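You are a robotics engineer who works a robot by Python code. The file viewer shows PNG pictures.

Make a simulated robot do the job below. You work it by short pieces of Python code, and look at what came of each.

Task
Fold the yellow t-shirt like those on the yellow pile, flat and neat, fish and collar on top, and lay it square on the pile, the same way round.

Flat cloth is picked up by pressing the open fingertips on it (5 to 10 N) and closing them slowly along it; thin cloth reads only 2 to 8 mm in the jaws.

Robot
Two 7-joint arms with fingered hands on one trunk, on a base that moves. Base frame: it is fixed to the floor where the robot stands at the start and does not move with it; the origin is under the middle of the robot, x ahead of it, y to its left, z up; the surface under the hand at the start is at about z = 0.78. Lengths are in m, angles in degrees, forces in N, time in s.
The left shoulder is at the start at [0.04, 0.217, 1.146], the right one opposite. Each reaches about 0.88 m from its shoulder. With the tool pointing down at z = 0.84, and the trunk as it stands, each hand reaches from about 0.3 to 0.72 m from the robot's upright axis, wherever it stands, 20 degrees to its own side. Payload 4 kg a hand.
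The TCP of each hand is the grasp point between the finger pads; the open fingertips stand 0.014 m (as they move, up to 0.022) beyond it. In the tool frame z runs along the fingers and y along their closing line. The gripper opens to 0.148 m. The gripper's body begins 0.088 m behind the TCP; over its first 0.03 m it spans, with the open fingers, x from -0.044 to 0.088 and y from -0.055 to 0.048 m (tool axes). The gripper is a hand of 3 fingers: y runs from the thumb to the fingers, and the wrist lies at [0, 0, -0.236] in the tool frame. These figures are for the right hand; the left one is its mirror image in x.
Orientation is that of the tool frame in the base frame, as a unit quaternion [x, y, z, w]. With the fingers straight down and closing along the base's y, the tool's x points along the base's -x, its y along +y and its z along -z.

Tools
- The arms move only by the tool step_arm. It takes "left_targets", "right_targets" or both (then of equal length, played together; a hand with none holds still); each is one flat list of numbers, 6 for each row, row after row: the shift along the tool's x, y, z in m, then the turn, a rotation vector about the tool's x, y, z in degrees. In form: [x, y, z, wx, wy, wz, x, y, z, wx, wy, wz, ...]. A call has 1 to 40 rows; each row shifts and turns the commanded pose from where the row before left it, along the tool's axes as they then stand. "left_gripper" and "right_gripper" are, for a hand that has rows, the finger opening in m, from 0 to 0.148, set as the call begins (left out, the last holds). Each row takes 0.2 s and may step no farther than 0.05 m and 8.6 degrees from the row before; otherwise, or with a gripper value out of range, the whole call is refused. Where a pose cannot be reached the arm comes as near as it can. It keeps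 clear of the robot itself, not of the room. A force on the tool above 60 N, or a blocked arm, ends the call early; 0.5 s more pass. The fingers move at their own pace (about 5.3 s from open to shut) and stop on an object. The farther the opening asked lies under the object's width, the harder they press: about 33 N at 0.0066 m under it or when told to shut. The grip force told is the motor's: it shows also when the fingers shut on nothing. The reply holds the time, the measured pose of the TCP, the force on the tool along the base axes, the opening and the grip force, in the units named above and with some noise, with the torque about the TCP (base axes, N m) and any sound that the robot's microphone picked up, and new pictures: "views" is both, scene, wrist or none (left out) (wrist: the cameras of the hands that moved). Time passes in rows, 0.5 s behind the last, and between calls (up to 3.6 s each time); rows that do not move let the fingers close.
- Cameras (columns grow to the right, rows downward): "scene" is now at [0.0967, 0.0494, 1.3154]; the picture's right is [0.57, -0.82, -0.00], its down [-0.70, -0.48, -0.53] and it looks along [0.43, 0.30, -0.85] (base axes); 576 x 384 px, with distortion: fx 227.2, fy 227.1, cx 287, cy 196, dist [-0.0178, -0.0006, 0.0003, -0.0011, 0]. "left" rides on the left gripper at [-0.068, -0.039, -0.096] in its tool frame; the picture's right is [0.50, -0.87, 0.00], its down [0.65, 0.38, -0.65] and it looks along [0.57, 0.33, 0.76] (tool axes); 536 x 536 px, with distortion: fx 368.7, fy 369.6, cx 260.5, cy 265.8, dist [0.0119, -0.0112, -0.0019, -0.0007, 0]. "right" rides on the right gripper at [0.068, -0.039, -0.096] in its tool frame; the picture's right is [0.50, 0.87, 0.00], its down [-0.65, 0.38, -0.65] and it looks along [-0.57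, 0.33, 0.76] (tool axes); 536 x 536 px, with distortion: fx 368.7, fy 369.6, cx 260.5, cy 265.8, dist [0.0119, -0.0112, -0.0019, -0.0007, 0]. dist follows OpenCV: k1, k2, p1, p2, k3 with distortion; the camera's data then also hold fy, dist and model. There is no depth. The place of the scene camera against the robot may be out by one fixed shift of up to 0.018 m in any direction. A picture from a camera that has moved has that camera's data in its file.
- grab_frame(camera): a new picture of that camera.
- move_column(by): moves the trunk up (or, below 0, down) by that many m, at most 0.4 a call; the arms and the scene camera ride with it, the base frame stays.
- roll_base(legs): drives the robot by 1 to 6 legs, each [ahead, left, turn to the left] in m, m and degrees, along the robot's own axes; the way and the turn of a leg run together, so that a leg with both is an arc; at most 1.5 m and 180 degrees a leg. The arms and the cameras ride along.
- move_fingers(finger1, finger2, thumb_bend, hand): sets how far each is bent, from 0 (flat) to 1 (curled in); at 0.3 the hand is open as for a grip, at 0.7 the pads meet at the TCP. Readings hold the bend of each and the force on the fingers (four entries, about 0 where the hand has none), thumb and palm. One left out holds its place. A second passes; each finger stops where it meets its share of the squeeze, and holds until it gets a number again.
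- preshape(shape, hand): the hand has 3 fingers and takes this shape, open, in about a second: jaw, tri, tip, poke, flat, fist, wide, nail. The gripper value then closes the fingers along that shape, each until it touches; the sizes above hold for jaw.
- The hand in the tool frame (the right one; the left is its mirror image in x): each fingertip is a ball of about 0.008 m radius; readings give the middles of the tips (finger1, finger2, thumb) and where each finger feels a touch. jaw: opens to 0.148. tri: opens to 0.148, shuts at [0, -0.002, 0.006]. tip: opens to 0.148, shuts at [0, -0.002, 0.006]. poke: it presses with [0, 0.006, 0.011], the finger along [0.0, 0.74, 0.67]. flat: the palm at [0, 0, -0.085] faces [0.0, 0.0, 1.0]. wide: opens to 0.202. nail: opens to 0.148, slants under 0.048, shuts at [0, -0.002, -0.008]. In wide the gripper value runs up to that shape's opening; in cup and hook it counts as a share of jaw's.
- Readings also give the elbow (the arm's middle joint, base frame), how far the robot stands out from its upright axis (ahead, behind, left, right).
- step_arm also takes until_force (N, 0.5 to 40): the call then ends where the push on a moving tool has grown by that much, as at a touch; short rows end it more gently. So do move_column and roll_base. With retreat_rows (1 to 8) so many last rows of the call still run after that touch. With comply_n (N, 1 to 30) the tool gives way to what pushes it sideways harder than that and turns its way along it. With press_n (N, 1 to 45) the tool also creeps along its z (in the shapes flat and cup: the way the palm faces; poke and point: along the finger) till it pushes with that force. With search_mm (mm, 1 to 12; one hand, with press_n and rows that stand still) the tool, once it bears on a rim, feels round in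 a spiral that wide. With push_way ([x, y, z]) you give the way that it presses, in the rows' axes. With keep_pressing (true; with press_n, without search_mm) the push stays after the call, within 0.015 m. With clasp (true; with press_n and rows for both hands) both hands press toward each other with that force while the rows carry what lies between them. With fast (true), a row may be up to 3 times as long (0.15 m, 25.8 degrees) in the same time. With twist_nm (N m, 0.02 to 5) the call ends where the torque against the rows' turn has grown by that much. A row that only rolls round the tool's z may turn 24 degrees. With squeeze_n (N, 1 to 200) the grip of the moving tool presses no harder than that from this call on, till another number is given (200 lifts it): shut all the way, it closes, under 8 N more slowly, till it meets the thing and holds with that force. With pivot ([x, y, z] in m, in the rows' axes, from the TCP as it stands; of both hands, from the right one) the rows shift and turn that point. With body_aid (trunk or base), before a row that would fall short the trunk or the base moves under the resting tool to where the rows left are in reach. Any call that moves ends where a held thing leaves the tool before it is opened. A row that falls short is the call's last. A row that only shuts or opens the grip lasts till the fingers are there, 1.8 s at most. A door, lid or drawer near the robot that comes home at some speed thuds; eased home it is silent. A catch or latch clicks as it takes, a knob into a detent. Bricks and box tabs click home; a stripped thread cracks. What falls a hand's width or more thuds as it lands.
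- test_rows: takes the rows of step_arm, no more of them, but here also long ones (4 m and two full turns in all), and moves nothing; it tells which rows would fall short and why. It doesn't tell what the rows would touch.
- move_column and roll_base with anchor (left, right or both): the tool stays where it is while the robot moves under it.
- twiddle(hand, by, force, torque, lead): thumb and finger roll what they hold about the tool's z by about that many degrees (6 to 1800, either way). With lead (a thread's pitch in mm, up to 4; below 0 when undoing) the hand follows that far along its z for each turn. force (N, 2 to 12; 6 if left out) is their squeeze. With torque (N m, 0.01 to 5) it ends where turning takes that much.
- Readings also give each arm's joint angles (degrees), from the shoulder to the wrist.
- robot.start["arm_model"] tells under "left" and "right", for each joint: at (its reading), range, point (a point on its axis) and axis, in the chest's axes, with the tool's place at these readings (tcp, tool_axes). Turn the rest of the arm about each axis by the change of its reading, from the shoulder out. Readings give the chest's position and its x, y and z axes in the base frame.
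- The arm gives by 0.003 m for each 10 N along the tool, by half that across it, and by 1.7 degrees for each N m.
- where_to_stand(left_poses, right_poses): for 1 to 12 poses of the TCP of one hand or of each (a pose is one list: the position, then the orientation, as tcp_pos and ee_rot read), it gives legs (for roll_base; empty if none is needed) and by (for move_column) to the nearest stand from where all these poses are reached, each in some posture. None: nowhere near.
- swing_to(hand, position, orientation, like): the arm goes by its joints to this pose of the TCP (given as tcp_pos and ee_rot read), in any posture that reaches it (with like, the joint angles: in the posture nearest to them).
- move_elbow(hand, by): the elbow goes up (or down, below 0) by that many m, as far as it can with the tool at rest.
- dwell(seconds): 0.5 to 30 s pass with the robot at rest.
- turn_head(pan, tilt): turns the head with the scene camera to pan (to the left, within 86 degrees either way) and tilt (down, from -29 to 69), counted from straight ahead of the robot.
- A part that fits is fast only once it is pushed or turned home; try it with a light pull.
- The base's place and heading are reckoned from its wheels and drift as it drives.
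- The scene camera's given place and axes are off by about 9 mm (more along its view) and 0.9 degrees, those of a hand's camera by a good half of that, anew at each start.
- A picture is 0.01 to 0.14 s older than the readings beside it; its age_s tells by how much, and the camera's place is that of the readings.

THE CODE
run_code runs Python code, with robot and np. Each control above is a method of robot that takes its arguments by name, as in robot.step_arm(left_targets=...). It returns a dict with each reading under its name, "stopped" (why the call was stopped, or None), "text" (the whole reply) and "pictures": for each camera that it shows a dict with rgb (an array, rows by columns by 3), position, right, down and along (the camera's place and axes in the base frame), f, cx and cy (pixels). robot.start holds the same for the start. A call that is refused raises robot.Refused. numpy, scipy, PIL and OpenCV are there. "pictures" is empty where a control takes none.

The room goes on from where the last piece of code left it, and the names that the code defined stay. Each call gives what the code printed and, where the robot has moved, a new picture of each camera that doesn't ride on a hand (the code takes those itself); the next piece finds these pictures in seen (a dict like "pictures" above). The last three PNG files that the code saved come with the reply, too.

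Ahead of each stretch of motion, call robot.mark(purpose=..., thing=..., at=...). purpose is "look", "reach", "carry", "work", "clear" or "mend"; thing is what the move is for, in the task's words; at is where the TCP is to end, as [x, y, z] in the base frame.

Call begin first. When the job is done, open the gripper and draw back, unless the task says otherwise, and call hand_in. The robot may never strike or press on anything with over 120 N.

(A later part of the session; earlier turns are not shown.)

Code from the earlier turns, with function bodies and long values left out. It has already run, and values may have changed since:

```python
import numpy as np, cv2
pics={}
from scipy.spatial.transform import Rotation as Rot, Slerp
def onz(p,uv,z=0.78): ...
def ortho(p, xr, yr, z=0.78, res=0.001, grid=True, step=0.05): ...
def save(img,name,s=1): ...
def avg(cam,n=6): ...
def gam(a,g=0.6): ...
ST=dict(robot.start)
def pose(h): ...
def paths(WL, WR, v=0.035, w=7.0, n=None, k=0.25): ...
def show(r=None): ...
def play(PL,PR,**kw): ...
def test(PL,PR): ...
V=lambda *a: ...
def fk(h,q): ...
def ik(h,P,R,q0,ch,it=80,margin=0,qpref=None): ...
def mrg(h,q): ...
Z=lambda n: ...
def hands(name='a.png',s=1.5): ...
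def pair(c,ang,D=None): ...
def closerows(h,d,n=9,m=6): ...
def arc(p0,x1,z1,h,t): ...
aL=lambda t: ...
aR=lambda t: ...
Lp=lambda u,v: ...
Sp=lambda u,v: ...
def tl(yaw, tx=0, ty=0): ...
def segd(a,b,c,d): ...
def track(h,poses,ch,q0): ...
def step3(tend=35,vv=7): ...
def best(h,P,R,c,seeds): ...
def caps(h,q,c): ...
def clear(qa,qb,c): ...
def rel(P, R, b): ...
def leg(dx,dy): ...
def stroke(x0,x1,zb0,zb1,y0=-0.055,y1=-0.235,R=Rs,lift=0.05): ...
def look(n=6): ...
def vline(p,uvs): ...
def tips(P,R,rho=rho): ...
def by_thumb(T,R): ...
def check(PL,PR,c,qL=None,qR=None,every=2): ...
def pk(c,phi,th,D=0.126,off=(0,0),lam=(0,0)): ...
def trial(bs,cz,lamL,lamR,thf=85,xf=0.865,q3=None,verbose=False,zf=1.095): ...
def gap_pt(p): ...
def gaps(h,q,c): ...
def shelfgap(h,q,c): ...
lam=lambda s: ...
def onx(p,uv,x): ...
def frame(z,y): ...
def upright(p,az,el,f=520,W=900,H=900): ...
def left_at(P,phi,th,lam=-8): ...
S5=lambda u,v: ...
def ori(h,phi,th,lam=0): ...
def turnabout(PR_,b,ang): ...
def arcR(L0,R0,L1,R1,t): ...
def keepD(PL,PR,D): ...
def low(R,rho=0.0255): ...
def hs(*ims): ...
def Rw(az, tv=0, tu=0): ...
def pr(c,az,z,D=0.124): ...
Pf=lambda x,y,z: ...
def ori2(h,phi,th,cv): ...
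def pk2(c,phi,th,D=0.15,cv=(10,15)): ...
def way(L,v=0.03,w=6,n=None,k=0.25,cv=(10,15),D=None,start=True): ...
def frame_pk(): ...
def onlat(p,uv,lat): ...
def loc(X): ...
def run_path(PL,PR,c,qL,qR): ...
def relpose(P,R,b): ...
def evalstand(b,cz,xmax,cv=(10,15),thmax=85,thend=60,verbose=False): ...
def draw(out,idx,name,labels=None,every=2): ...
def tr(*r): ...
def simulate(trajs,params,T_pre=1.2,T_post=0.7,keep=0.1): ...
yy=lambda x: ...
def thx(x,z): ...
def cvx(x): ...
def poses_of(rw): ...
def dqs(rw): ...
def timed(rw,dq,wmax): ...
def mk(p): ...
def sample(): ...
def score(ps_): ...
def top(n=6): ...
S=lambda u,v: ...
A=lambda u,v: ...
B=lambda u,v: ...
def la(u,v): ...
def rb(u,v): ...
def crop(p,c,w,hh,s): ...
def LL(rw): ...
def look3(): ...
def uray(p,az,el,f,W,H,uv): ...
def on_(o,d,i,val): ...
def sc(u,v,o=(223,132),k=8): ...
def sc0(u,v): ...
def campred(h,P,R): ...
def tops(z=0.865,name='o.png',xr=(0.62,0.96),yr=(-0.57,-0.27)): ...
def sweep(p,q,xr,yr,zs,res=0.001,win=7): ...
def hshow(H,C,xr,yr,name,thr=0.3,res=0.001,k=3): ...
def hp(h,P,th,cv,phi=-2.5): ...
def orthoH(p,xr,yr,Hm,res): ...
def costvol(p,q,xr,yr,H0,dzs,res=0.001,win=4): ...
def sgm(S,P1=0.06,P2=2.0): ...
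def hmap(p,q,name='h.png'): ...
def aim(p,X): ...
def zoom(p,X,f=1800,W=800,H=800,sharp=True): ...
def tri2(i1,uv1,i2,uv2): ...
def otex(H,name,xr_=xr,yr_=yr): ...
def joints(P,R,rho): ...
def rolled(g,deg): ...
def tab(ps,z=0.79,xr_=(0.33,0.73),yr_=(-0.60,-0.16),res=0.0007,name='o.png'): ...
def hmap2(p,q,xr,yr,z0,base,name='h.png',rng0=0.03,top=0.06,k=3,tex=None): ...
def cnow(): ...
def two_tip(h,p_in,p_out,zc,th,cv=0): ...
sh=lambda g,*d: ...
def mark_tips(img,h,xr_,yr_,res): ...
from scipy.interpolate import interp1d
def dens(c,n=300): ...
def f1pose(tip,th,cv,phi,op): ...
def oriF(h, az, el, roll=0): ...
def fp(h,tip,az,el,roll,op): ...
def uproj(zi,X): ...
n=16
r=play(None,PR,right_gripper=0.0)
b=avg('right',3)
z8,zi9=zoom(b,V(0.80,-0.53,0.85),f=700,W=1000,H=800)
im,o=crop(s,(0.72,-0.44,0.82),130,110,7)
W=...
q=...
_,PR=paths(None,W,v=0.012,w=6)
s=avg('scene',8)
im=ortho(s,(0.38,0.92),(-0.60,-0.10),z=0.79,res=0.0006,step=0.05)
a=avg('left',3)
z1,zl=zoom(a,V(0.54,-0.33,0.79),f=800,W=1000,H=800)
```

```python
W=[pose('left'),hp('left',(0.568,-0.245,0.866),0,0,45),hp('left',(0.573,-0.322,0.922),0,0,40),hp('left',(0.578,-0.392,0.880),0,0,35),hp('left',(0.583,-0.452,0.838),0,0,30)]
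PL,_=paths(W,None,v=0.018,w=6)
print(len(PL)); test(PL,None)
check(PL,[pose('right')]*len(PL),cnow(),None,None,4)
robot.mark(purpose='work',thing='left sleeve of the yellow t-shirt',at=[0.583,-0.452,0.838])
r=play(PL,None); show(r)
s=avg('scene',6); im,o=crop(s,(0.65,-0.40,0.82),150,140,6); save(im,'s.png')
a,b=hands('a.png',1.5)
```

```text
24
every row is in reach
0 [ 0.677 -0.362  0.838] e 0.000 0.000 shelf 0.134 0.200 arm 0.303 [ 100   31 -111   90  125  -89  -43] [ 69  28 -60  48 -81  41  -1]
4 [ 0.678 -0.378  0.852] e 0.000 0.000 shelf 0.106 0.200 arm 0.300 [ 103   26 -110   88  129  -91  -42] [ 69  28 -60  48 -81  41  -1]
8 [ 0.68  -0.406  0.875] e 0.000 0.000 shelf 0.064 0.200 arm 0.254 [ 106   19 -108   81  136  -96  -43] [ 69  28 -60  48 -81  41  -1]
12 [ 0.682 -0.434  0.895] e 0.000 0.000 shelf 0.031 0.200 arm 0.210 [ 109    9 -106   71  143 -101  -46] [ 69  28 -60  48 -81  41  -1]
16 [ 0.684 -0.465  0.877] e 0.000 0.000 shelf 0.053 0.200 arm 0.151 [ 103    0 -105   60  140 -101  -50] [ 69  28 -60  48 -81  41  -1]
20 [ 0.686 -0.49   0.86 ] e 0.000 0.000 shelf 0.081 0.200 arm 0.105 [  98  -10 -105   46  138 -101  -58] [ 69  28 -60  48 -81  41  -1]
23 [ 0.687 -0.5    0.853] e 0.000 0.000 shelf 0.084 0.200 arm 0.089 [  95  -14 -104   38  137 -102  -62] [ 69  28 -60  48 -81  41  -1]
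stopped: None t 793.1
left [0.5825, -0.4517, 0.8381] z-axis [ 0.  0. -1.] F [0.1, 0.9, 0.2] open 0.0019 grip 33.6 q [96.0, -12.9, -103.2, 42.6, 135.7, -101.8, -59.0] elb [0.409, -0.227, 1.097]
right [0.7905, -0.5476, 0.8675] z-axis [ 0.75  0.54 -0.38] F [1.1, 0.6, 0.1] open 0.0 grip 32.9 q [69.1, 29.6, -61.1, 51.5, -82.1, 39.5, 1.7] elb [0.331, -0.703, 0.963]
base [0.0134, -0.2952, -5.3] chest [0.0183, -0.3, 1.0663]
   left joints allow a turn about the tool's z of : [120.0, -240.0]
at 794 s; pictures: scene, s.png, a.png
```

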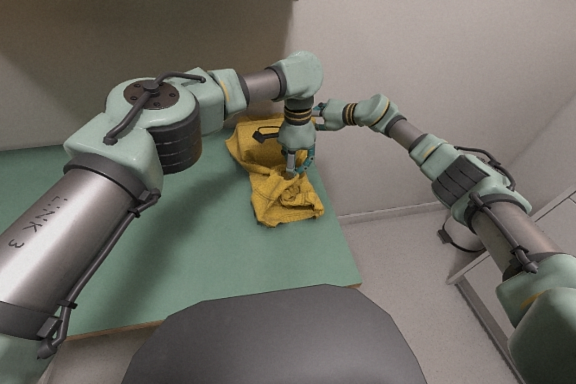

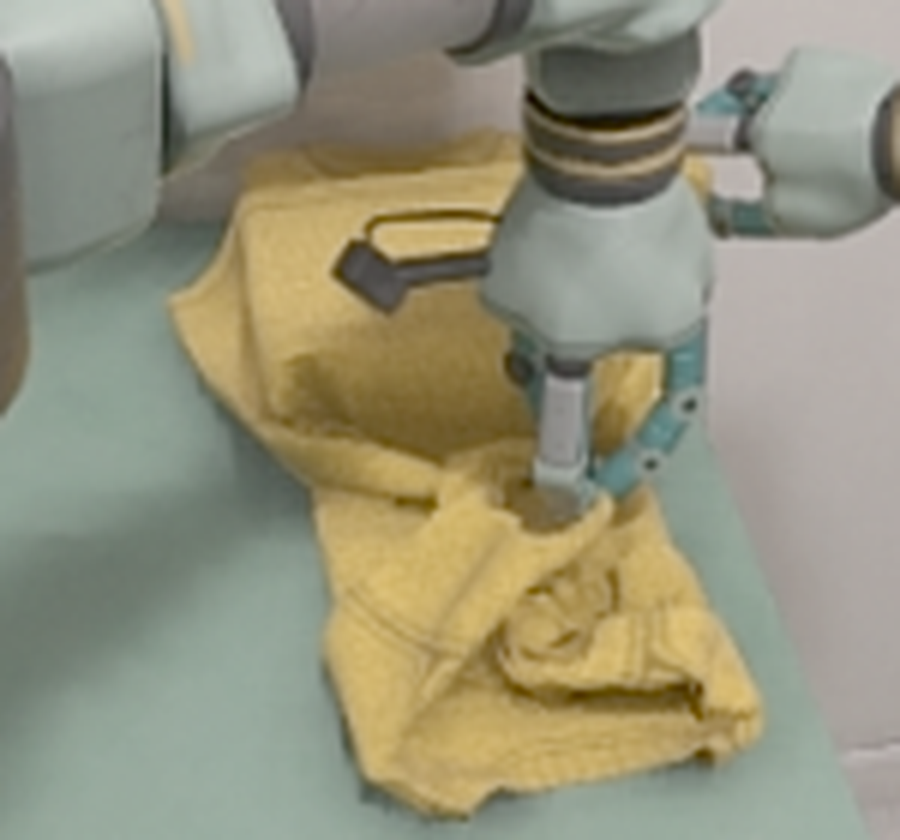

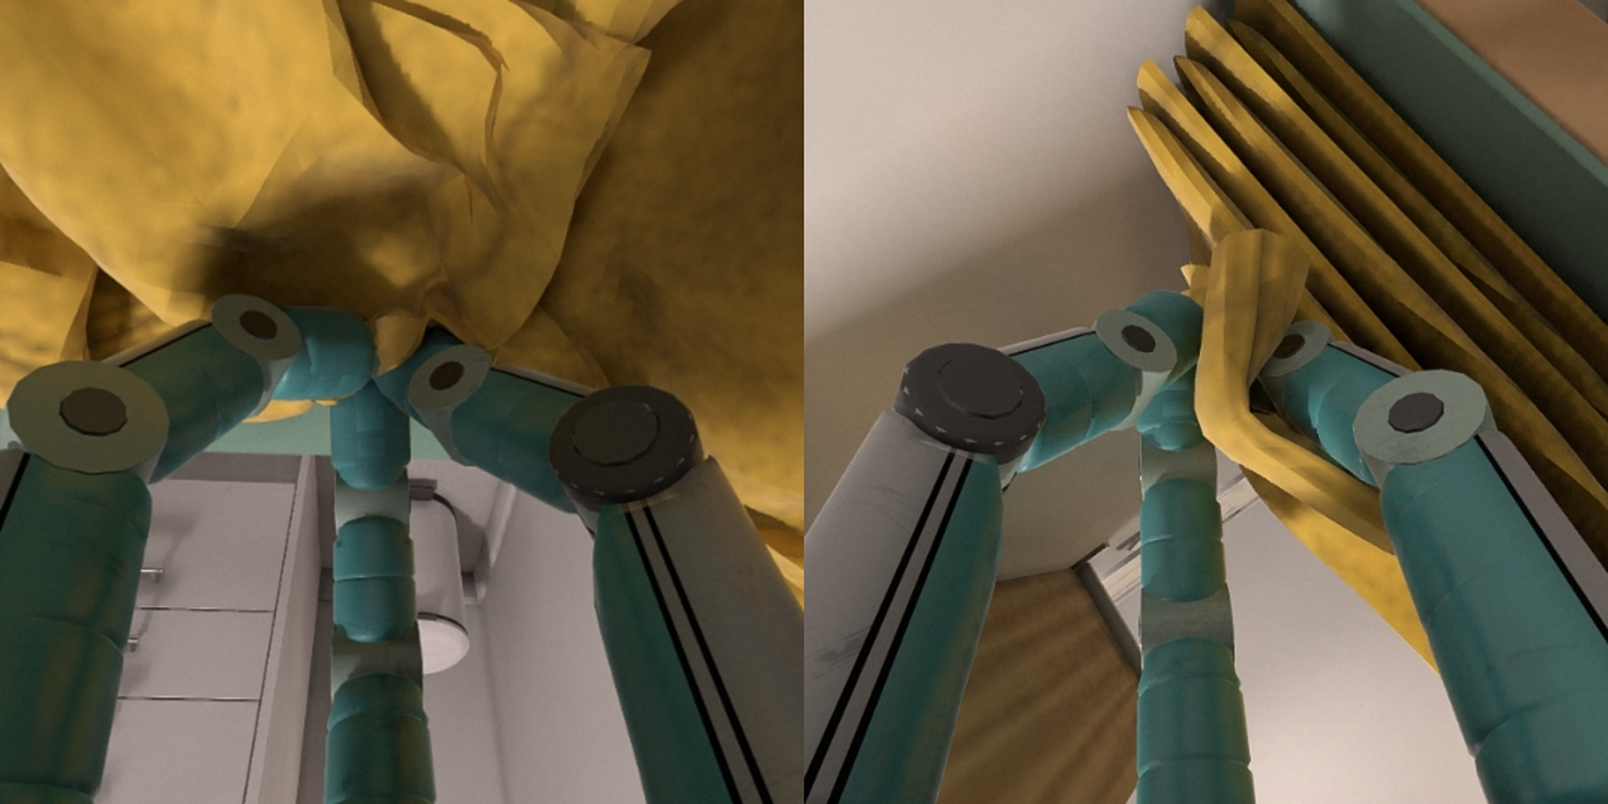

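```python
pics['k11']=(s,a,b)
im=ortho(s,(0.38,0.92),(-0.60,-0.20),z=0.79,res=0.0006,step=0.05)
save(gam(np.array(im)),'o.png')
print(hp('left',(0,0,0),0,0,30)[1].apply([0,-1,0]), tips(*pose('left'),0.028).round(3))
```

```text
[0.8660254 0.5       0.       ] [[ 0.583 -0.48   0.832]
 [ 0.558 -0.438  0.832]
 [ 0.607 -0.438  0.832]]
at 794 s; pictures: o.png
```

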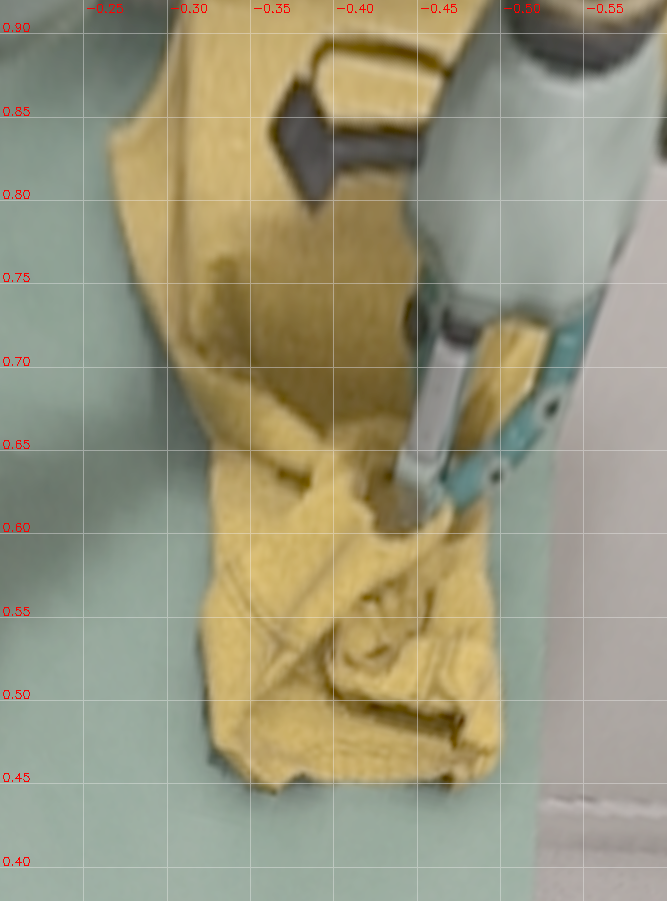

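```python
W=[pose('left'),hp('left',(0.586,-0.428,0.826),0,0,30)]
PL,_=paths(W,None,v=0.008,w=6)
robot.mark(purpose='work',thing='left sleeve of the yellow t-shirt',at=[0.586,-0.428,0.826])
r=play(PL,None); show(r)
s=avg('scene',6)
im=ortho(s,(0.38,0.92),(-0.60,-0.20),z=0.79,res=0.0006,step=0.05)
save(gam(np.array(im)),'o.png')
a=avg('left',3); save(gam(a['rgb']),'a.png',1.5)
```

```text
stopped: None t 795.9
left [0.5857, -0.4286, 0.8261] z-axis [ 0. -0. -1.] F [0.7, -0.8, 0.4] open 0.0019 grip 33.2 q [96.0, -8.3, -105.3, 49.2, 134.8, -97.7, -59.4] elb [0.419, -0.199, 1.098]
right [0.7904, -0.5478, 0.8676] z-axis [ 0.75  0.54 -0.38] F [0.8, 0.4, 0.1] open 0.0 grip 33.2 q [69.0, 29.6, -61.0, 51.4, -82.0, 39.5, 1.5] elb [0.331, -0.703, 0.963]
base [0.0134, -0.2952, -5.3] chest [0.0183, -0.3, 1.0671]
   left joints allow a turn about the tool's z of : [120.0, -250.0]
at 797 s; pictures: scene, o.png, a.png
```

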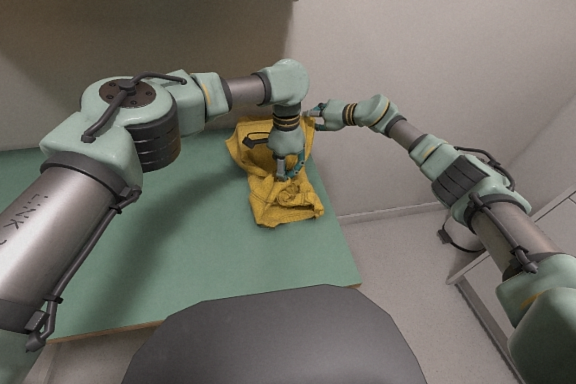

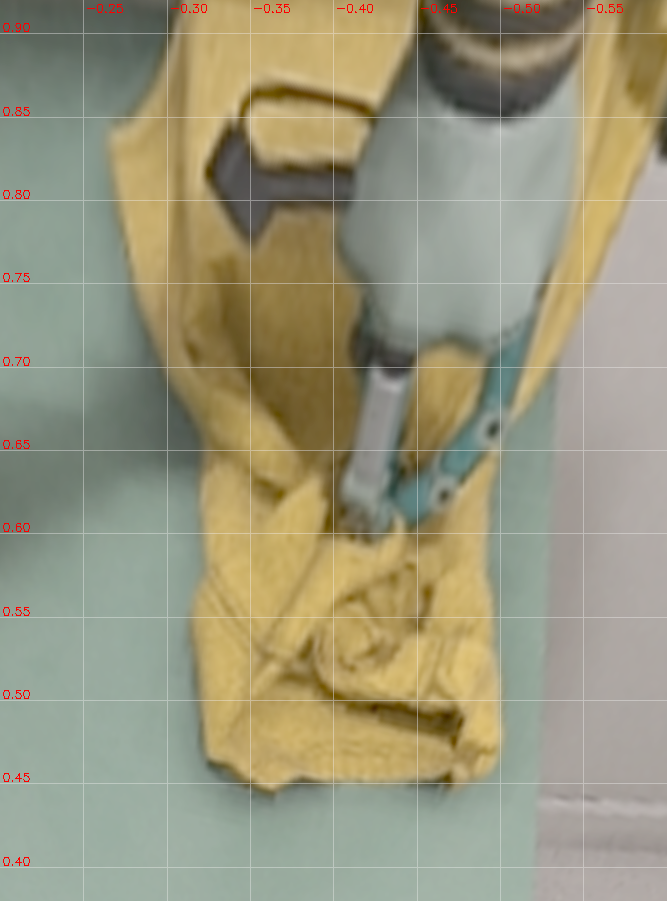

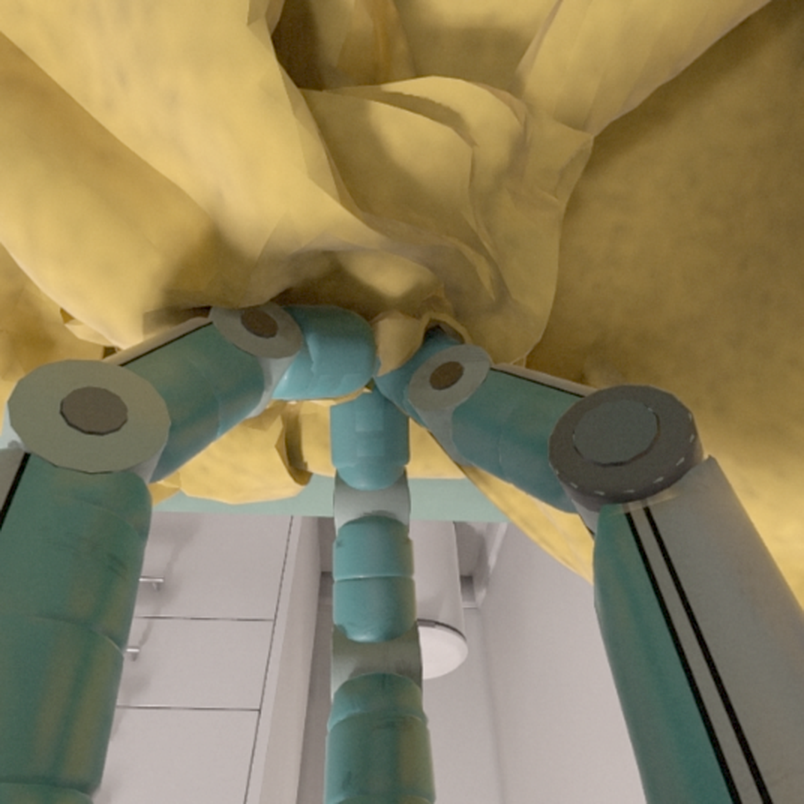

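```python
g=pose('left')
PL=[sh(g,0,-0.002,0.001),sh(g,0,-0.004,0.002),sh(g,0,-0.006,0.004),sh(g,0,-0.008,0.007)]
P2,_=paths([PL[-1],hp('left',(0.586,-0.432,0.865),0,8,28),hp('left',(0.586,-0.40,0.90),5,20,20)],None,v=0.014,w=5)
PL+=P2
robot.mark(purpose='clear',thing='left sleeve of the yellow t-shirt',at=[0.586,-0.40,0.90])
test(PL,None)
r=play(PL,None,left_gripper=0.09); show(r)
s=avg('scene',6); im,o=crop(s,(0.65,-0.40,0.82),150,140,6); save(im,'s.png')
a=avg('left',3); z1,zl=zoom(a,V(0.56,-0.42,0.80),f=600,W=1000,H=900); save(z1,'z.png'); print(a['position'])
pics['k12']=(s,a,b)
```

```text
every row is in reach
stopped: None t 800.4
left [0.5869, -0.399, 0.8993] z-axis [ 0.19 -0.29 -0.94] F [-0.1, -1.2, 0.8] open 0.0903 grip 0.0 q [101.5, 12.3, -97.8, 82.2, 117.7, -79.0, -63.1] elb [0.432, -0.07, 1.135]
right [0.7905, -0.5477, 0.8675] z-axis [ 0.75  0.54 -0.38] F [0.7, 0.4, 0.6] open 0.0 grip 33.2 q [69.1, 29.7, -61.0, 51.4, -82.0, 39.6, 1.6] elb [0.331, -0.703, 0.962]
base [0.0134, -0.2952, -5.3] chest [0.0183, -0.2994, 1.0658]
   left joints allow a turn about the tool's z of : [120.0, -270.0]
[ 0.5861 -0.2974  0.9701]
at 800 s; pictures: scene, s.png, z.png
```

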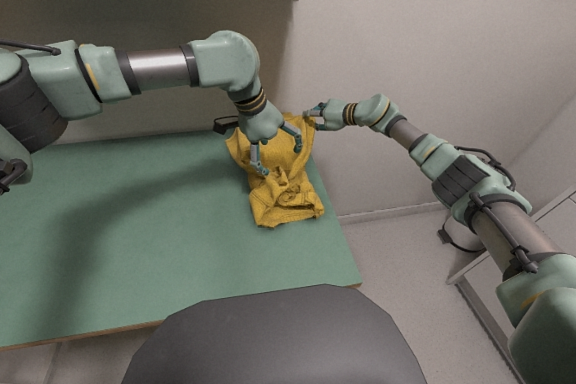

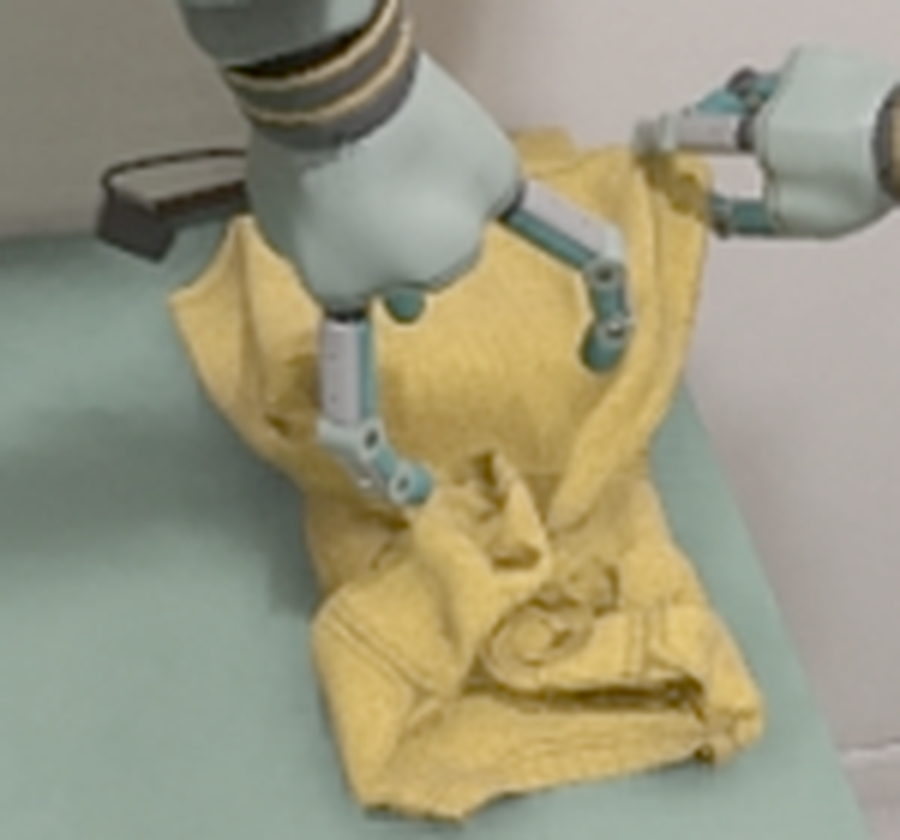

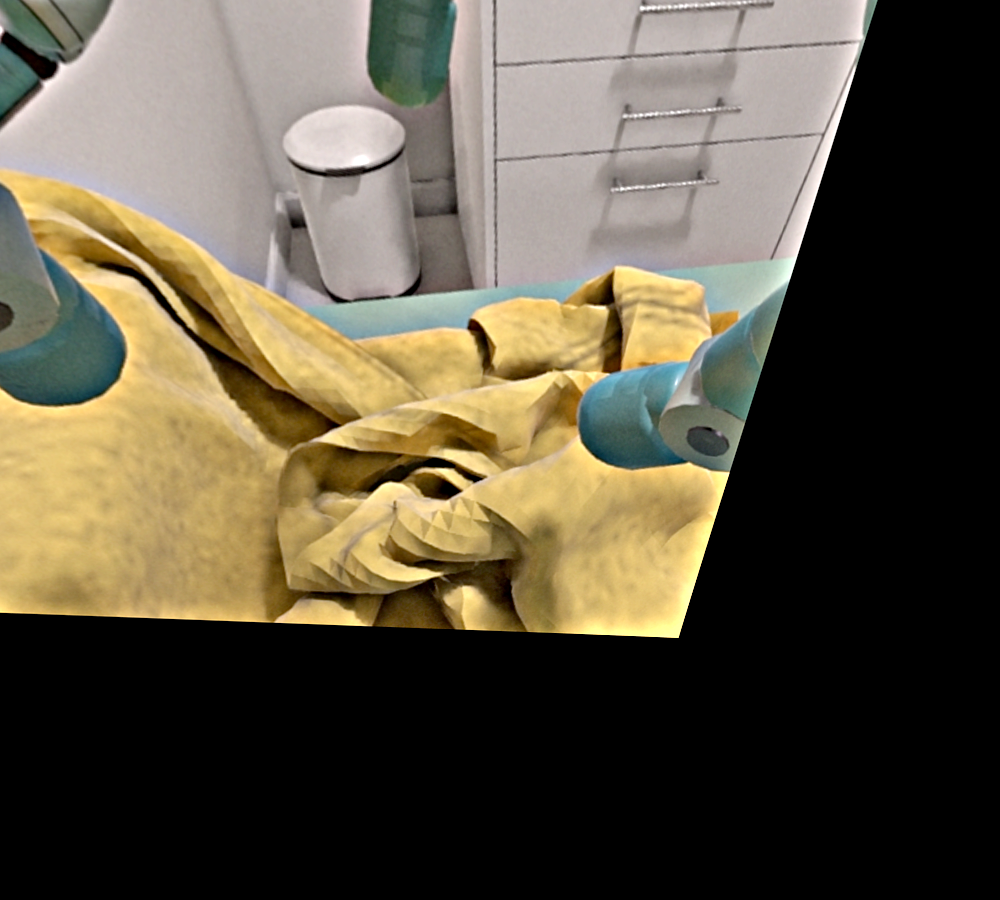

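```python
g0=(V(0.615,-0.30,0.90),oriF('left',-50,48,-10))
g1=fp('left',(0.675,-0.250,0.797),-50,30,0,0.09)
print(np.degrees((oriF('left',-57,70,0).inv()*pose('left')[1]).as_rotvec()).round())
PL,_=paths([pose('left'),g0,g1],None,v=0.025,w=6.5)
print(len(PL)); print(np.array([tips(*p,0.053).min(0)[2] for p in PL]).round(3))
print(np.array([tips(*p,0.053)[0] for p in PL]).round(3)[::2])
test(PL,None)
check(PL,[pose('right')]*len(PL),cnow(),None,None,4)
robot.mark(purpose='reach',thing='left side seam of the yellow t-shirt',at=[float(x) for x in g1[0]])
r=play(PL,None); show(r)
s=avg('scene',6); im,o=crop(s,(0.65,-0.38,0.82),150,140,6); save(im,'s.png')
a=avg('left',3); z1,zl=zoom(a,V(0.70,-0.31,0.81),f=600,W=1000,H=800); save(z1,'z.png'); print(a['position'])
pics['k13']=(s,a,b)
```

```text
[  0.   0. -16.]
11
[0.875 0.872 0.869 0.866 0.863 0.86  0.852 0.836 0.819 0.805 0.797]
[[ 0.575 -0.44   0.907]
 [ 0.576 -0.399  0.908]
 [ 0.583 -0.358  0.908]
 [ 0.603 -0.333  0.905]
 [ 0.641 -0.315  0.883]
 [ 0.665 -0.31   0.866]]
every row is in reach
0 [ 0.689 -0.468  0.883] e 0.000 0.000 shelf 0.084 0.200 arm 0.161 [101  15 -97  84 115 -78 -65] [ 69  28 -60  49 -81  40  -1]
4 [ 0.699 -0.43   0.884] e 0.000 0.000 shelf 0.129 0.200 arm 0.226 [ 94  33 -92 102  93 -64 -79] [ 69  28 -60  49 -81  40  -1]
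8 [ 0.728 -0.409  0.867] e 0.000 0.000 shelf 0.185 0.200 arm 0.245 [ 78  42 -85  97  77 -40 -94] [ 69  28 -60  49 -81  40  -1]
10 [ 0.74  -0.407  0.857] e 0.000 0.000 shelf 0.211 0.200 arm 0.244 [  74   41  -83   91   75  -31 -100] [ 69  28 -60  49 -81  40  -1]
stopped: None t 804.2
left [0.6885, -0.267, 0.846] z-axis [ 0.56 -0.66 -0.5 ] F [-0.9, -2.5, 2.1] open 0.0903 grip 0.0 q [73.3, 41.1, -82.2, 93.1, 72.4, -32.3, -97.0] elb [0.374, 0.105, 0.986]
right [0.7905, -0.5469, 0.8676] z-axis [ 0.75  0.55 -0.38] F [1.3, 0.8, 0.4] open 0.0 grip 32.6 q [69.1, 29.7, -61.0, 51.3, -82.0, 39.6, 1.5] elb [0.331, -0.703, 0.962]
base [0.0134, -0.2952, -5.3] chest [0.0182, -0.2983, 1.0659]
   left joints allow a turn about the tool's z of : [230.0, -280.0]
[ 0.6745 -0.145   0.8603]
at 804 s; pictures: scene, s.png, z.png
```

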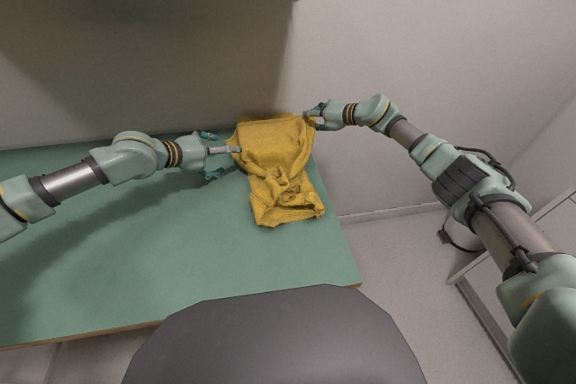

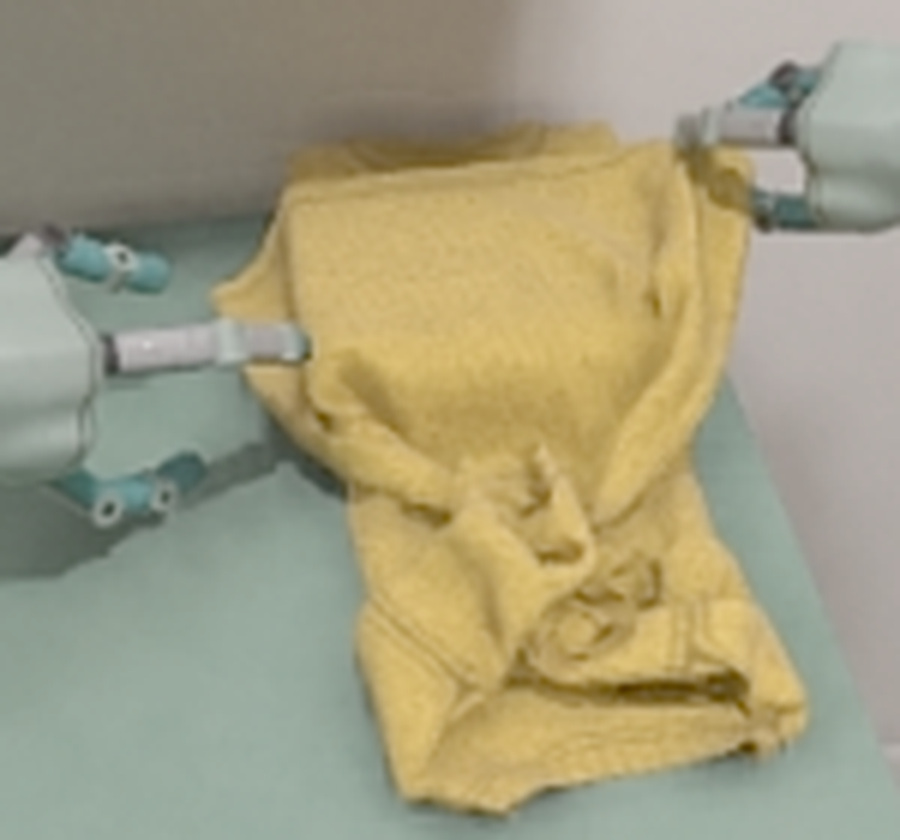

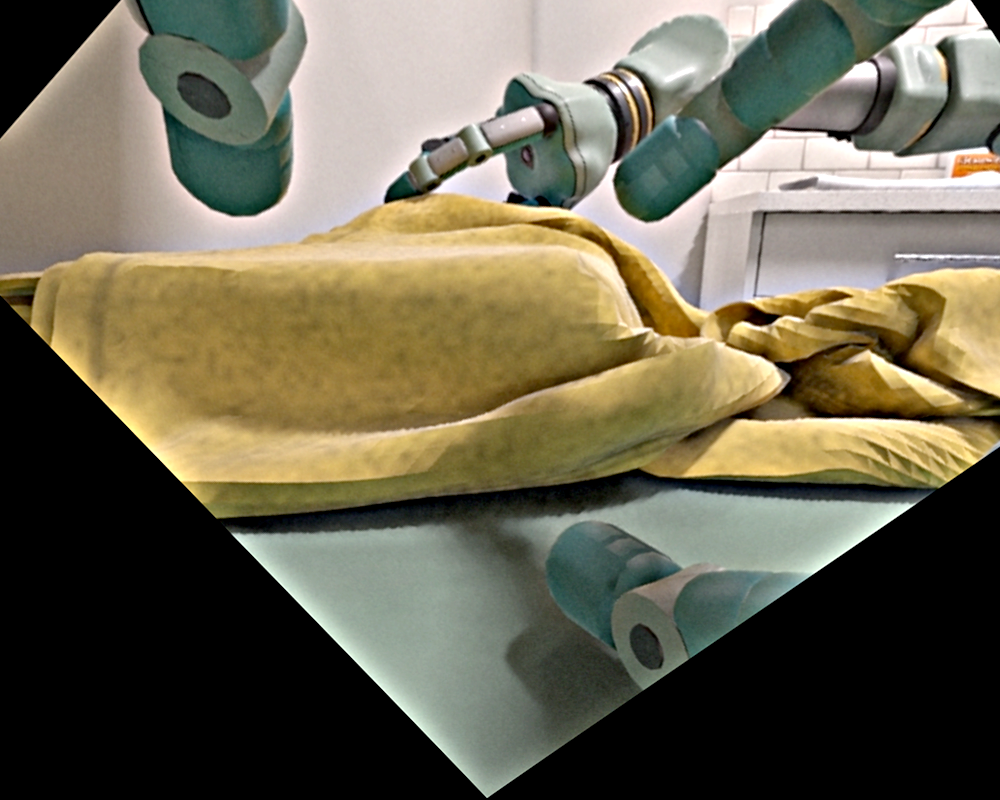

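```python
a=avg('left',8)
z1,zl=zoom(a,V(0.69,-0.31,0.805),f=1100,W=1500,H=700); save(gam(z1,0.8),'z.png')
im=ortho(s,(0.56,0.92),(-0.45,-0.20),z=0.80,res=0.0004,step=0.02)
save(gam(np.array(im)),'o.png')
```

```text
at 804 s; pictures: z.png, o.png
```

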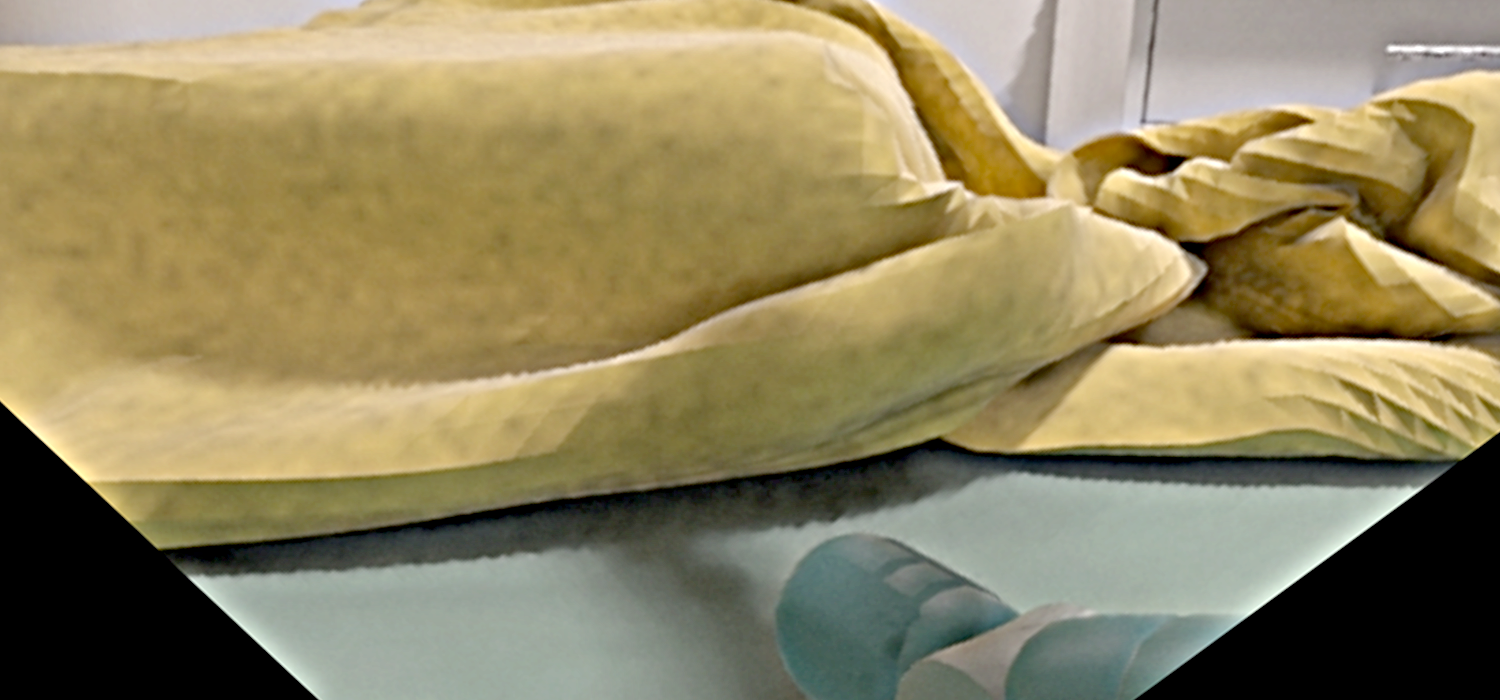

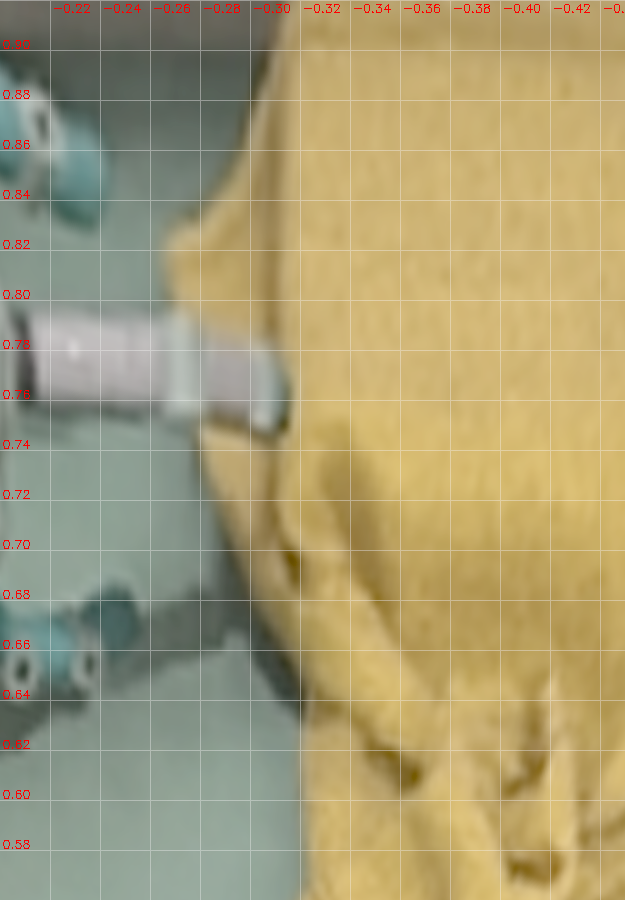

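```python
fy=interp1d([0.60,0.62,0.64,0.66,0.68,0.70,0.74,0.80,0.83],np.array([-0.36,-0.34,-0.325,-0.310,-0.300,-0.292,-0.280,-0.268,-0.266])-0.006,fill_value='extrapolate')
def onwall(zi,uv,dy=0):
    o_,d=uray(*zi,uv);t=np.linspace(0.05,0.35,600);X=o_+t[:,None]*d;k=np.argmin(abs(X[:,1]-fy(X[:,0])-dy));return X[k].round(3)
for uv in [(160,548),(300,535),(450,515),(600,495),(750,476),(850,460),(935,438),(1000,395),(1060,358),(1130,325),(1200,270)]:
    print('bottom',uv,onwall(zl,uv),onwall(zl,uv,-0.006))
for uv in [(100,482),(300,478),(500,462),(640,360),(800,290),(950,235),(1070,205)]:
    print('top',uv,onwall(zl,uv),onwall(zl,uv,-0.012))
for uv in [(200,575),(400,562),(600,547),(800,520),(1010,475),(1200,484),(945,440),(1000,452),(1200,457)]:
    o_,d=uray(*zl,uv); print('table',uv,(o_+d*(0.7805-o_[2])/d[2]).round(3))
for uv in [(1480,72),(1300,108),(1200,160),(1200,345),(700,35)]:
    o_,d=uray(*zl,uv); print('y-planes',uv,[(o_+d*(y-o_[1])/d[1]).round(3).tolist() for y in (-0.33,-0.38,-0.42)])
```

```text
bottom (160, 548) [ 0.773 -0.279  0.782] [ 0.777 -0.284  0.779]
bottom (300, 535) [ 0.754 -0.283  0.783] [ 0.757 -0.289  0.78 ]
bottom (450, 515) [ 0.733 -0.288  0.785] [ 0.735 -0.293  0.782]
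bottom (600, 495) [ 0.712 -0.295  0.786] [ 0.713 -0.3    0.783]
bottom (750, 476) [ 0.689 -0.302  0.787] [ 0.69  -0.308  0.784]
bottom (850, 460) [ 0.674 -0.309  0.787] [ 0.674 -0.315  0.784]
bottom (935, 438) [ 0.66  -0.316  0.788] [ 0.659 -0.323  0.786]
bottom (1000, 395) [ 0.648 -0.325  0.793] [ 0.647 -0.331  0.791]
bottom (1060, 358) [ 0.637 -0.333  0.797] [ 0.636 -0.34   0.795]
bottom (1130, 325) [ 0.623 -0.344  0.801] [ 0.621 -0.351  0.798]
bottom (1200, 270) [ 0.607 -0.359  0.808] [ 0.604 -0.368  0.805]
top (100, 482) [ 0.78  -0.278  0.793] [ 0.788 -0.288  0.788]
top (300, 478) [ 0.753 -0.284  0.792] [ 0.759 -0.294  0.787]
top (500, 462) [ 0.725 -0.29   0.793] [ 0.729 -0.301  0.788]
top (640, 360) [ 0.705 -0.296  0.808] [ 0.707 -0.308  0.803]
top (800, 290) [ 0.682 -0.305  0.816] [ 0.683 -0.317  0.813]
top (950, 235) [ 0.659 -0.316  0.823] [ 0.658 -0.33   0.82 ]
top (1070, 205) [ 0.638 -0.332  0.825] [ 0.635 -0.346  0.822]
table (200, 575) [ 0.765 -0.275  0.78 ]
table (400, 562) [ 0.738 -0.281  0.78 ]
table (600, 547) [ 0.71  -0.289  0.78 ]
table (800, 520) [ 0.681 -0.3    0.78 ]
table (1010, 475) [ 0.646 -0.32   0.78 ]
table (1200, 484) [ 0.615 -0.319  0.78 ]
table (945, 440) [ 0.656 -0.334  0.78 ]
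table (1000, 452) [ 0.647 -0.33   0.78 ]
table (1200, 457) [ 0.612 -0.331  0.78 ]
y-planes (1480, 72) [[0.578, -0.33, 0.847], [0.552, -0.38, 0.844], [0.532, -0.42, 0.841]]
y-planes (1300, 108) [[0.604, -0.33, 0.841], [0.585, -0.38, 0.836], [0.57, -0.42, 0.832]]
y-planes (1200, 160) [[0.619, -0.33, 0.833], [0.603, -0.38, 0.826], [0.591, -0.42, 0.82]]
y-planes (1200, 345) [[0.615, -0.33, 0.802], [0.598, -0.38, 0.786], [0.586, -0.42, 0.773]]
y-planes (700, 35) [[0.7, -0.33, 0.852], [0.707, -0.38, 0.85], [0.713, -0.42, 0.848]]
at 804 s; pictures: none, as the robot has not moved
```

```python
gP,op=two_tip('left',(0.795,-0.298),(0.816,-0.262),0.792,33)
print(gP[0],op,tips(*gP,0.008+op/2).round(3), np.degrees((oriF('left',-30,57,0).inv()*gP[1]).as_rotvec()).round())
zt=gP[1].apply([0,0,1])
gH=(gP[0]-0.03*zt+V(0,0.003,0),gP[1])
gM=(V(0.745,-0.258,0.85),Slerp([0,1],Rot.concatenate([pose('left')[1],gP[1]]))(0.55))
PL,_=paths([pose('left'),gM,gH],None,v=0.02,w=6.5)
print(len(PL))
for i,p in enumerate(PL):
    rho_=max(0.008+op/2,0.053-0.0028*i)
    if i%2==0: print(tips(*p,rho_).round(3).tolist())
test(PL,None)
check(PL,[pose('right')]*len(PL),cnow(),None,None,4);
```

```text
[ 0.81139329 -0.28343775  0.80358488] 0.032126249386084695 [[ 0.795 -0.298  0.792]
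 [ 0.816 -0.262  0.792]
 [ 0.832 -0.295  0.812]] [-0.  0. 60.]
11
[[0.669, -0.309, 0.865], [0.68, -0.247, 0.798], [0.74, -0.251, 0.868]]
[[0.686, -0.3, 0.858], [0.702, -0.237, 0.808], [0.753, -0.254, 0.87]]
[[0.709, -0.293, 0.85], [0.73, -0.231, 0.818], [0.771, -0.26, 0.87]]
[[0.735, -0.287, 0.841], [0.758, -0.231, 0.824], [0.79, -0.268, 0.865]]
[[0.762, -0.287, 0.826], [0.787, -0.24, 0.821], [0.809, -0.279, 0.849]]
[[0.78, -0.287, 0.817], [0.802, -0.25, 0.817], [0.818, -0.284, 0.837]]
every row is in reach
0 [ 0.742 -0.406  0.857] e 0.000 0.000 shelf 0.205 0.199 arm 0.243 [  75   40  -84   90   77  -32 -102] [ 69  28 -60  48 -81  41  -1]
4 [ 0.762 -0.403  0.859] e 0.000 0.000 shelf 0.147 0.199 arm 0.235 [  84   32  -90   75   97  -46 -128] [ 69  28 -60  48 -81  41  -1]
8 [ 0.787 -0.407  0.852] e 0.000 0.000 shelf 0.125 0.199 arm 0.215 [  87   17  -91   50  104  -60 -151] [ 69  28 -60  48 -81  41  -1]
10 [ 0.794 -0.41   0.848] e 0.000 0.000 shelf 0.128 0.199 arm 0.207 [  87   11  -91   39  104  -62 -160] [ 69  28 -60  48 -81  41  -1]
at 804 s; pictures: scene
```

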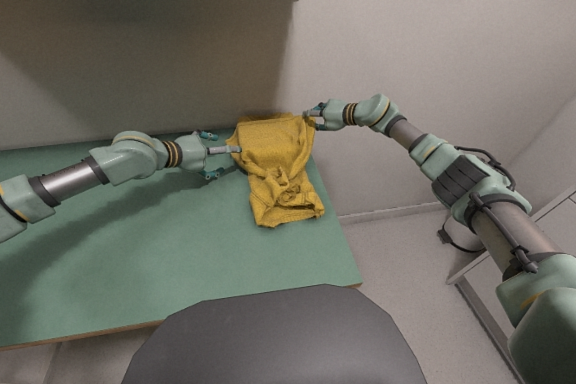

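```python
print(robot.start['arm_model']['left']['range'])
robot.mark(purpose='reach',thing='left hem corner of the yellow t-shirt',at=[float(x) for x in gP[0]])
r=play(PL,None,left_gripper=0.033); show(r)
s=avg('scene',6); im,o=crop(s,(0.75,-0.36,0.82),110,100,8); save(im,'s.png')
a=avg('left',4); z1,zl2=zoom(a,V(0.805,-0.285,0.79),f=1000,W=1000,H=800)
T=tips(*gP,0.024)
for X in T[:2]:
    u=uproj(zl2,X-V(0,0,0.004))[0]; cv2.circle(z1,(int(u[0]),int(u[1])),8,(255,0,0),2)
for x in np.arange(0.76,0.861,0.02):
    for y in np.arange(-0.32,-0.239,0.02):
        u=uproj(zl2,V(x,y,0.785))[0]; cv2.circle(z1,(int(u[0]),int(u[1])),2,(0,0,255),-1); cv2.putText(z1,f'{x:.2f},{y:.2f}',(int(u[0])+3,int(u[1])),0,0.35,(0,0,255),1)
save(z1,'z.png'); print(a['position'])
pics['k14']=(s,a,b)
```

```text
[[-66.0, 170.0], [-23.0, 147.0], [-147.0, 147.0], [2.0, 144.0], [-164.0, 164.0], [-164.0, 164.0], [-172.0, 172.0]]
stopped: None t 807.3
left [0.798, -0.2735, 0.8286] z-axis [ 0.47 -0.28 -0.84] F [-0.9, -0.7, 1.1] open 0.0332 grip 0.1 q [86.8, 12.1, -90.6, 41.9, 102.8, -62.8, -157.1] elb [0.438, -0.072, 1.047]
right [0.7905, -0.5475, 0.8675] z-axis [ 0.75  0.54 -0.38] F [1.2, 0.7, 0.3] open 0.0 grip 33.3 q [69.0, 29.7, -61.0, 51.5, -82.0, 39.5, 1.5] elb [0.331, -0.703, 0.963]
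base [0.0134, -0.2952, -5.3] chest [0.0187, -0.2991, 1.0672]
   left joints allow a turn about the tool's z of : [10.0, -350.0]
[ 0.8163 -0.2054  0.9307]
at 807 s; pictures: scene, s.png, z.png
```

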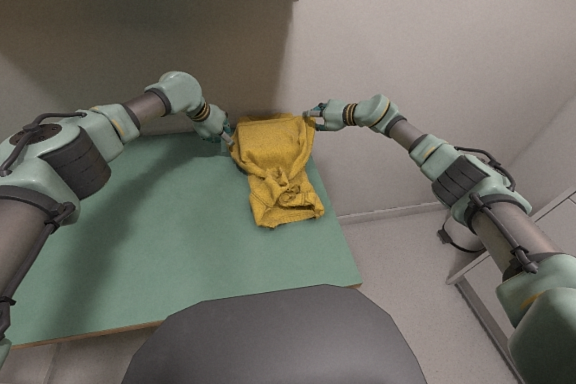

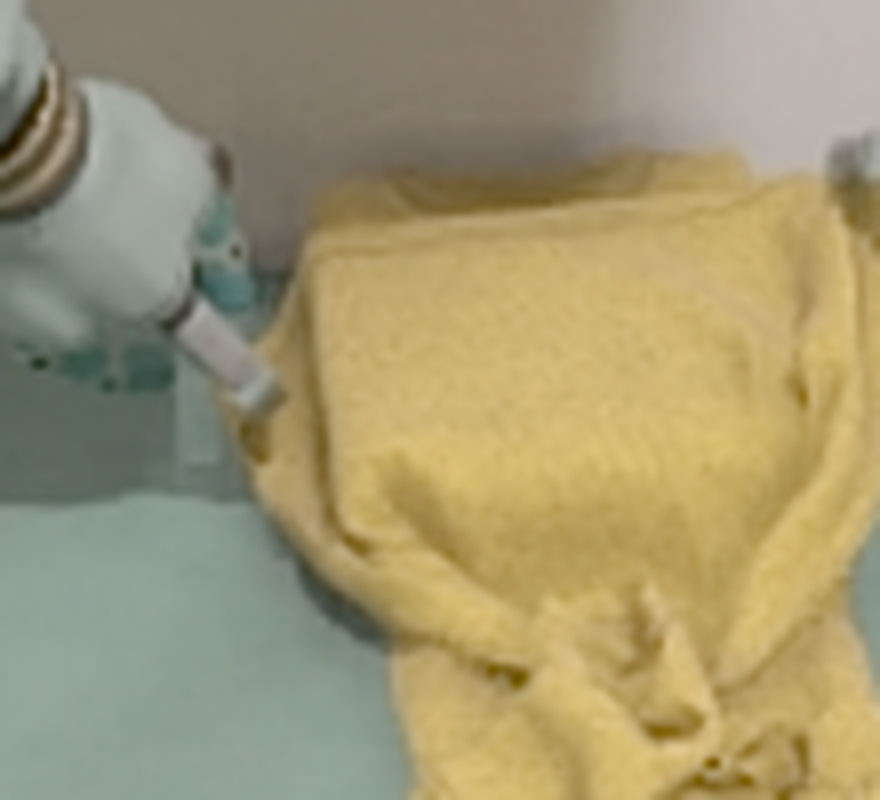

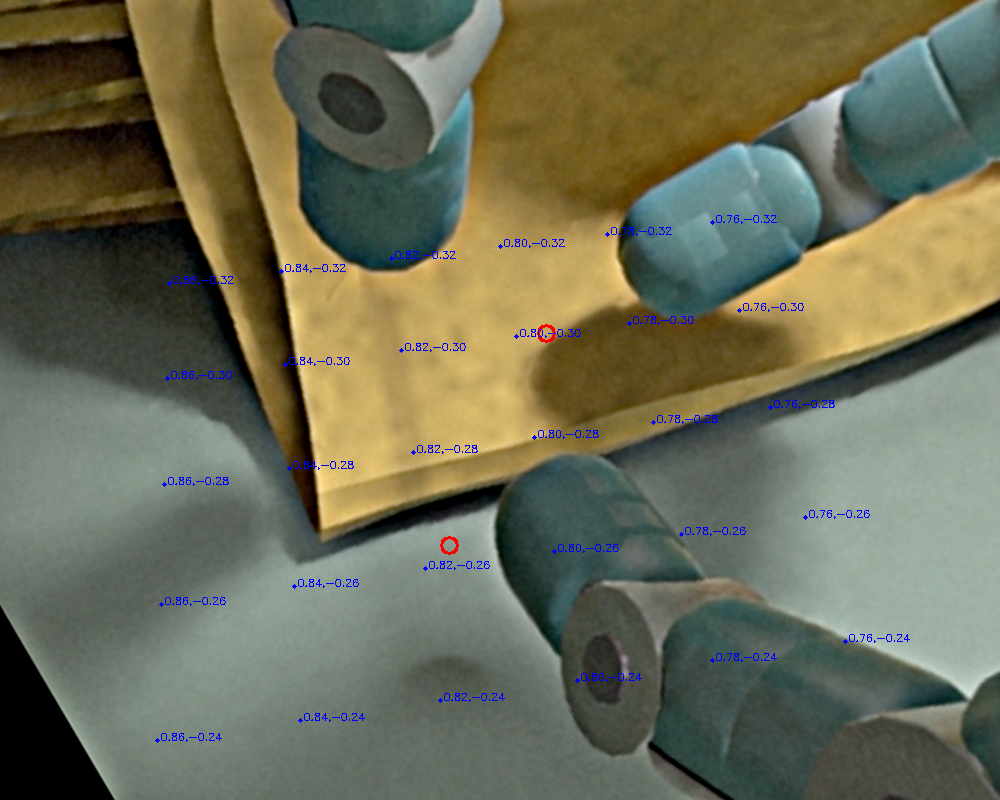

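```python
gP,op=two_tip('left',(0.796,-0.300),(0.819,-0.2595),0.7875,33)
print(op,ST['left_fingertips'])
gA=(gP[0]+V(-0.003,0.003,0.012),gP[1])
PL,_=paths([pose('left'),gA,gP],None,v=0.005,w=6.5,k=0.15)
print(len(PL))
r=play(PL,None,left_gripper=round(op,3),until_force=5); show(r)
P,R=pose('left'); print((R.apply(np.array(ST['left_fingertips']))+P).round(4))
print({k:ST[k] for k in ST if k.startswith('left') and ('touch' in k or 'finger' in k)})
a=avg('left',3); z1,zl2=zoom(a,V(0.805,-0.285,0.79),f=1000,W=1000,H=800); save(z1,'z.png')
```

```text
0.03778199537804667 [[-0.0209, 0.0117, 0.0068], [0.0214, 0.0126, 0.006], [-0.0008, -0.0244, 0.0058]]
8
stopped: None t 809.6
left [0.8158, -0.2847, 0.8015] z-axis [ 0.47 -0.27 -0.84] F [-0.8, -1.1, 4.7] open 0.0388 grip 0.0 q [81.4, 1.3, -70.1, 19.7, 91.2, -64.8, -171.2] elb [0.432, -0.139, 1.022]
right [0.7902, -0.5479, 0.8676] z-axis [ 0.75  0.54 -0.38] F [1.1, 0.4, 0.6] open 0.0 grip 33.4 q [69.1, 29.8, -61.1, 51.5, -82.1, 39.6, 1.7] elb [0.331, -0.703, 0.962]
base [0.0133, -0.2952, -5.3] chest [0.0181, -0.2994, 1.0654]
   left_touch : [[-0.0209, 0.0163, 0.0156], None, None]
   left joints allow a turn about the tool's z of : [0.0, -350.0]
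[[ 0.821  -0.2609  0.7891]
 [ 0.7973 -0.3009  0.7906]
 [ 0.8388 -0.297   0.8112]]
{'left_finger_force': 0.0, 'left_finger forces': [0.6, 0.0, 0.0, 0.1, 0.1, 0.1], 'left_fingertips': [[-0.0233, 0.0128, 0.0064], [0.0232, 0.0128, 0.0048], [-0.0007, -0.0272, 0.0061]], 'left_touch': [[-0.0209, 0.0163, 0.0156], None, None]}
at 810 s; pictures: scene, z.png
```

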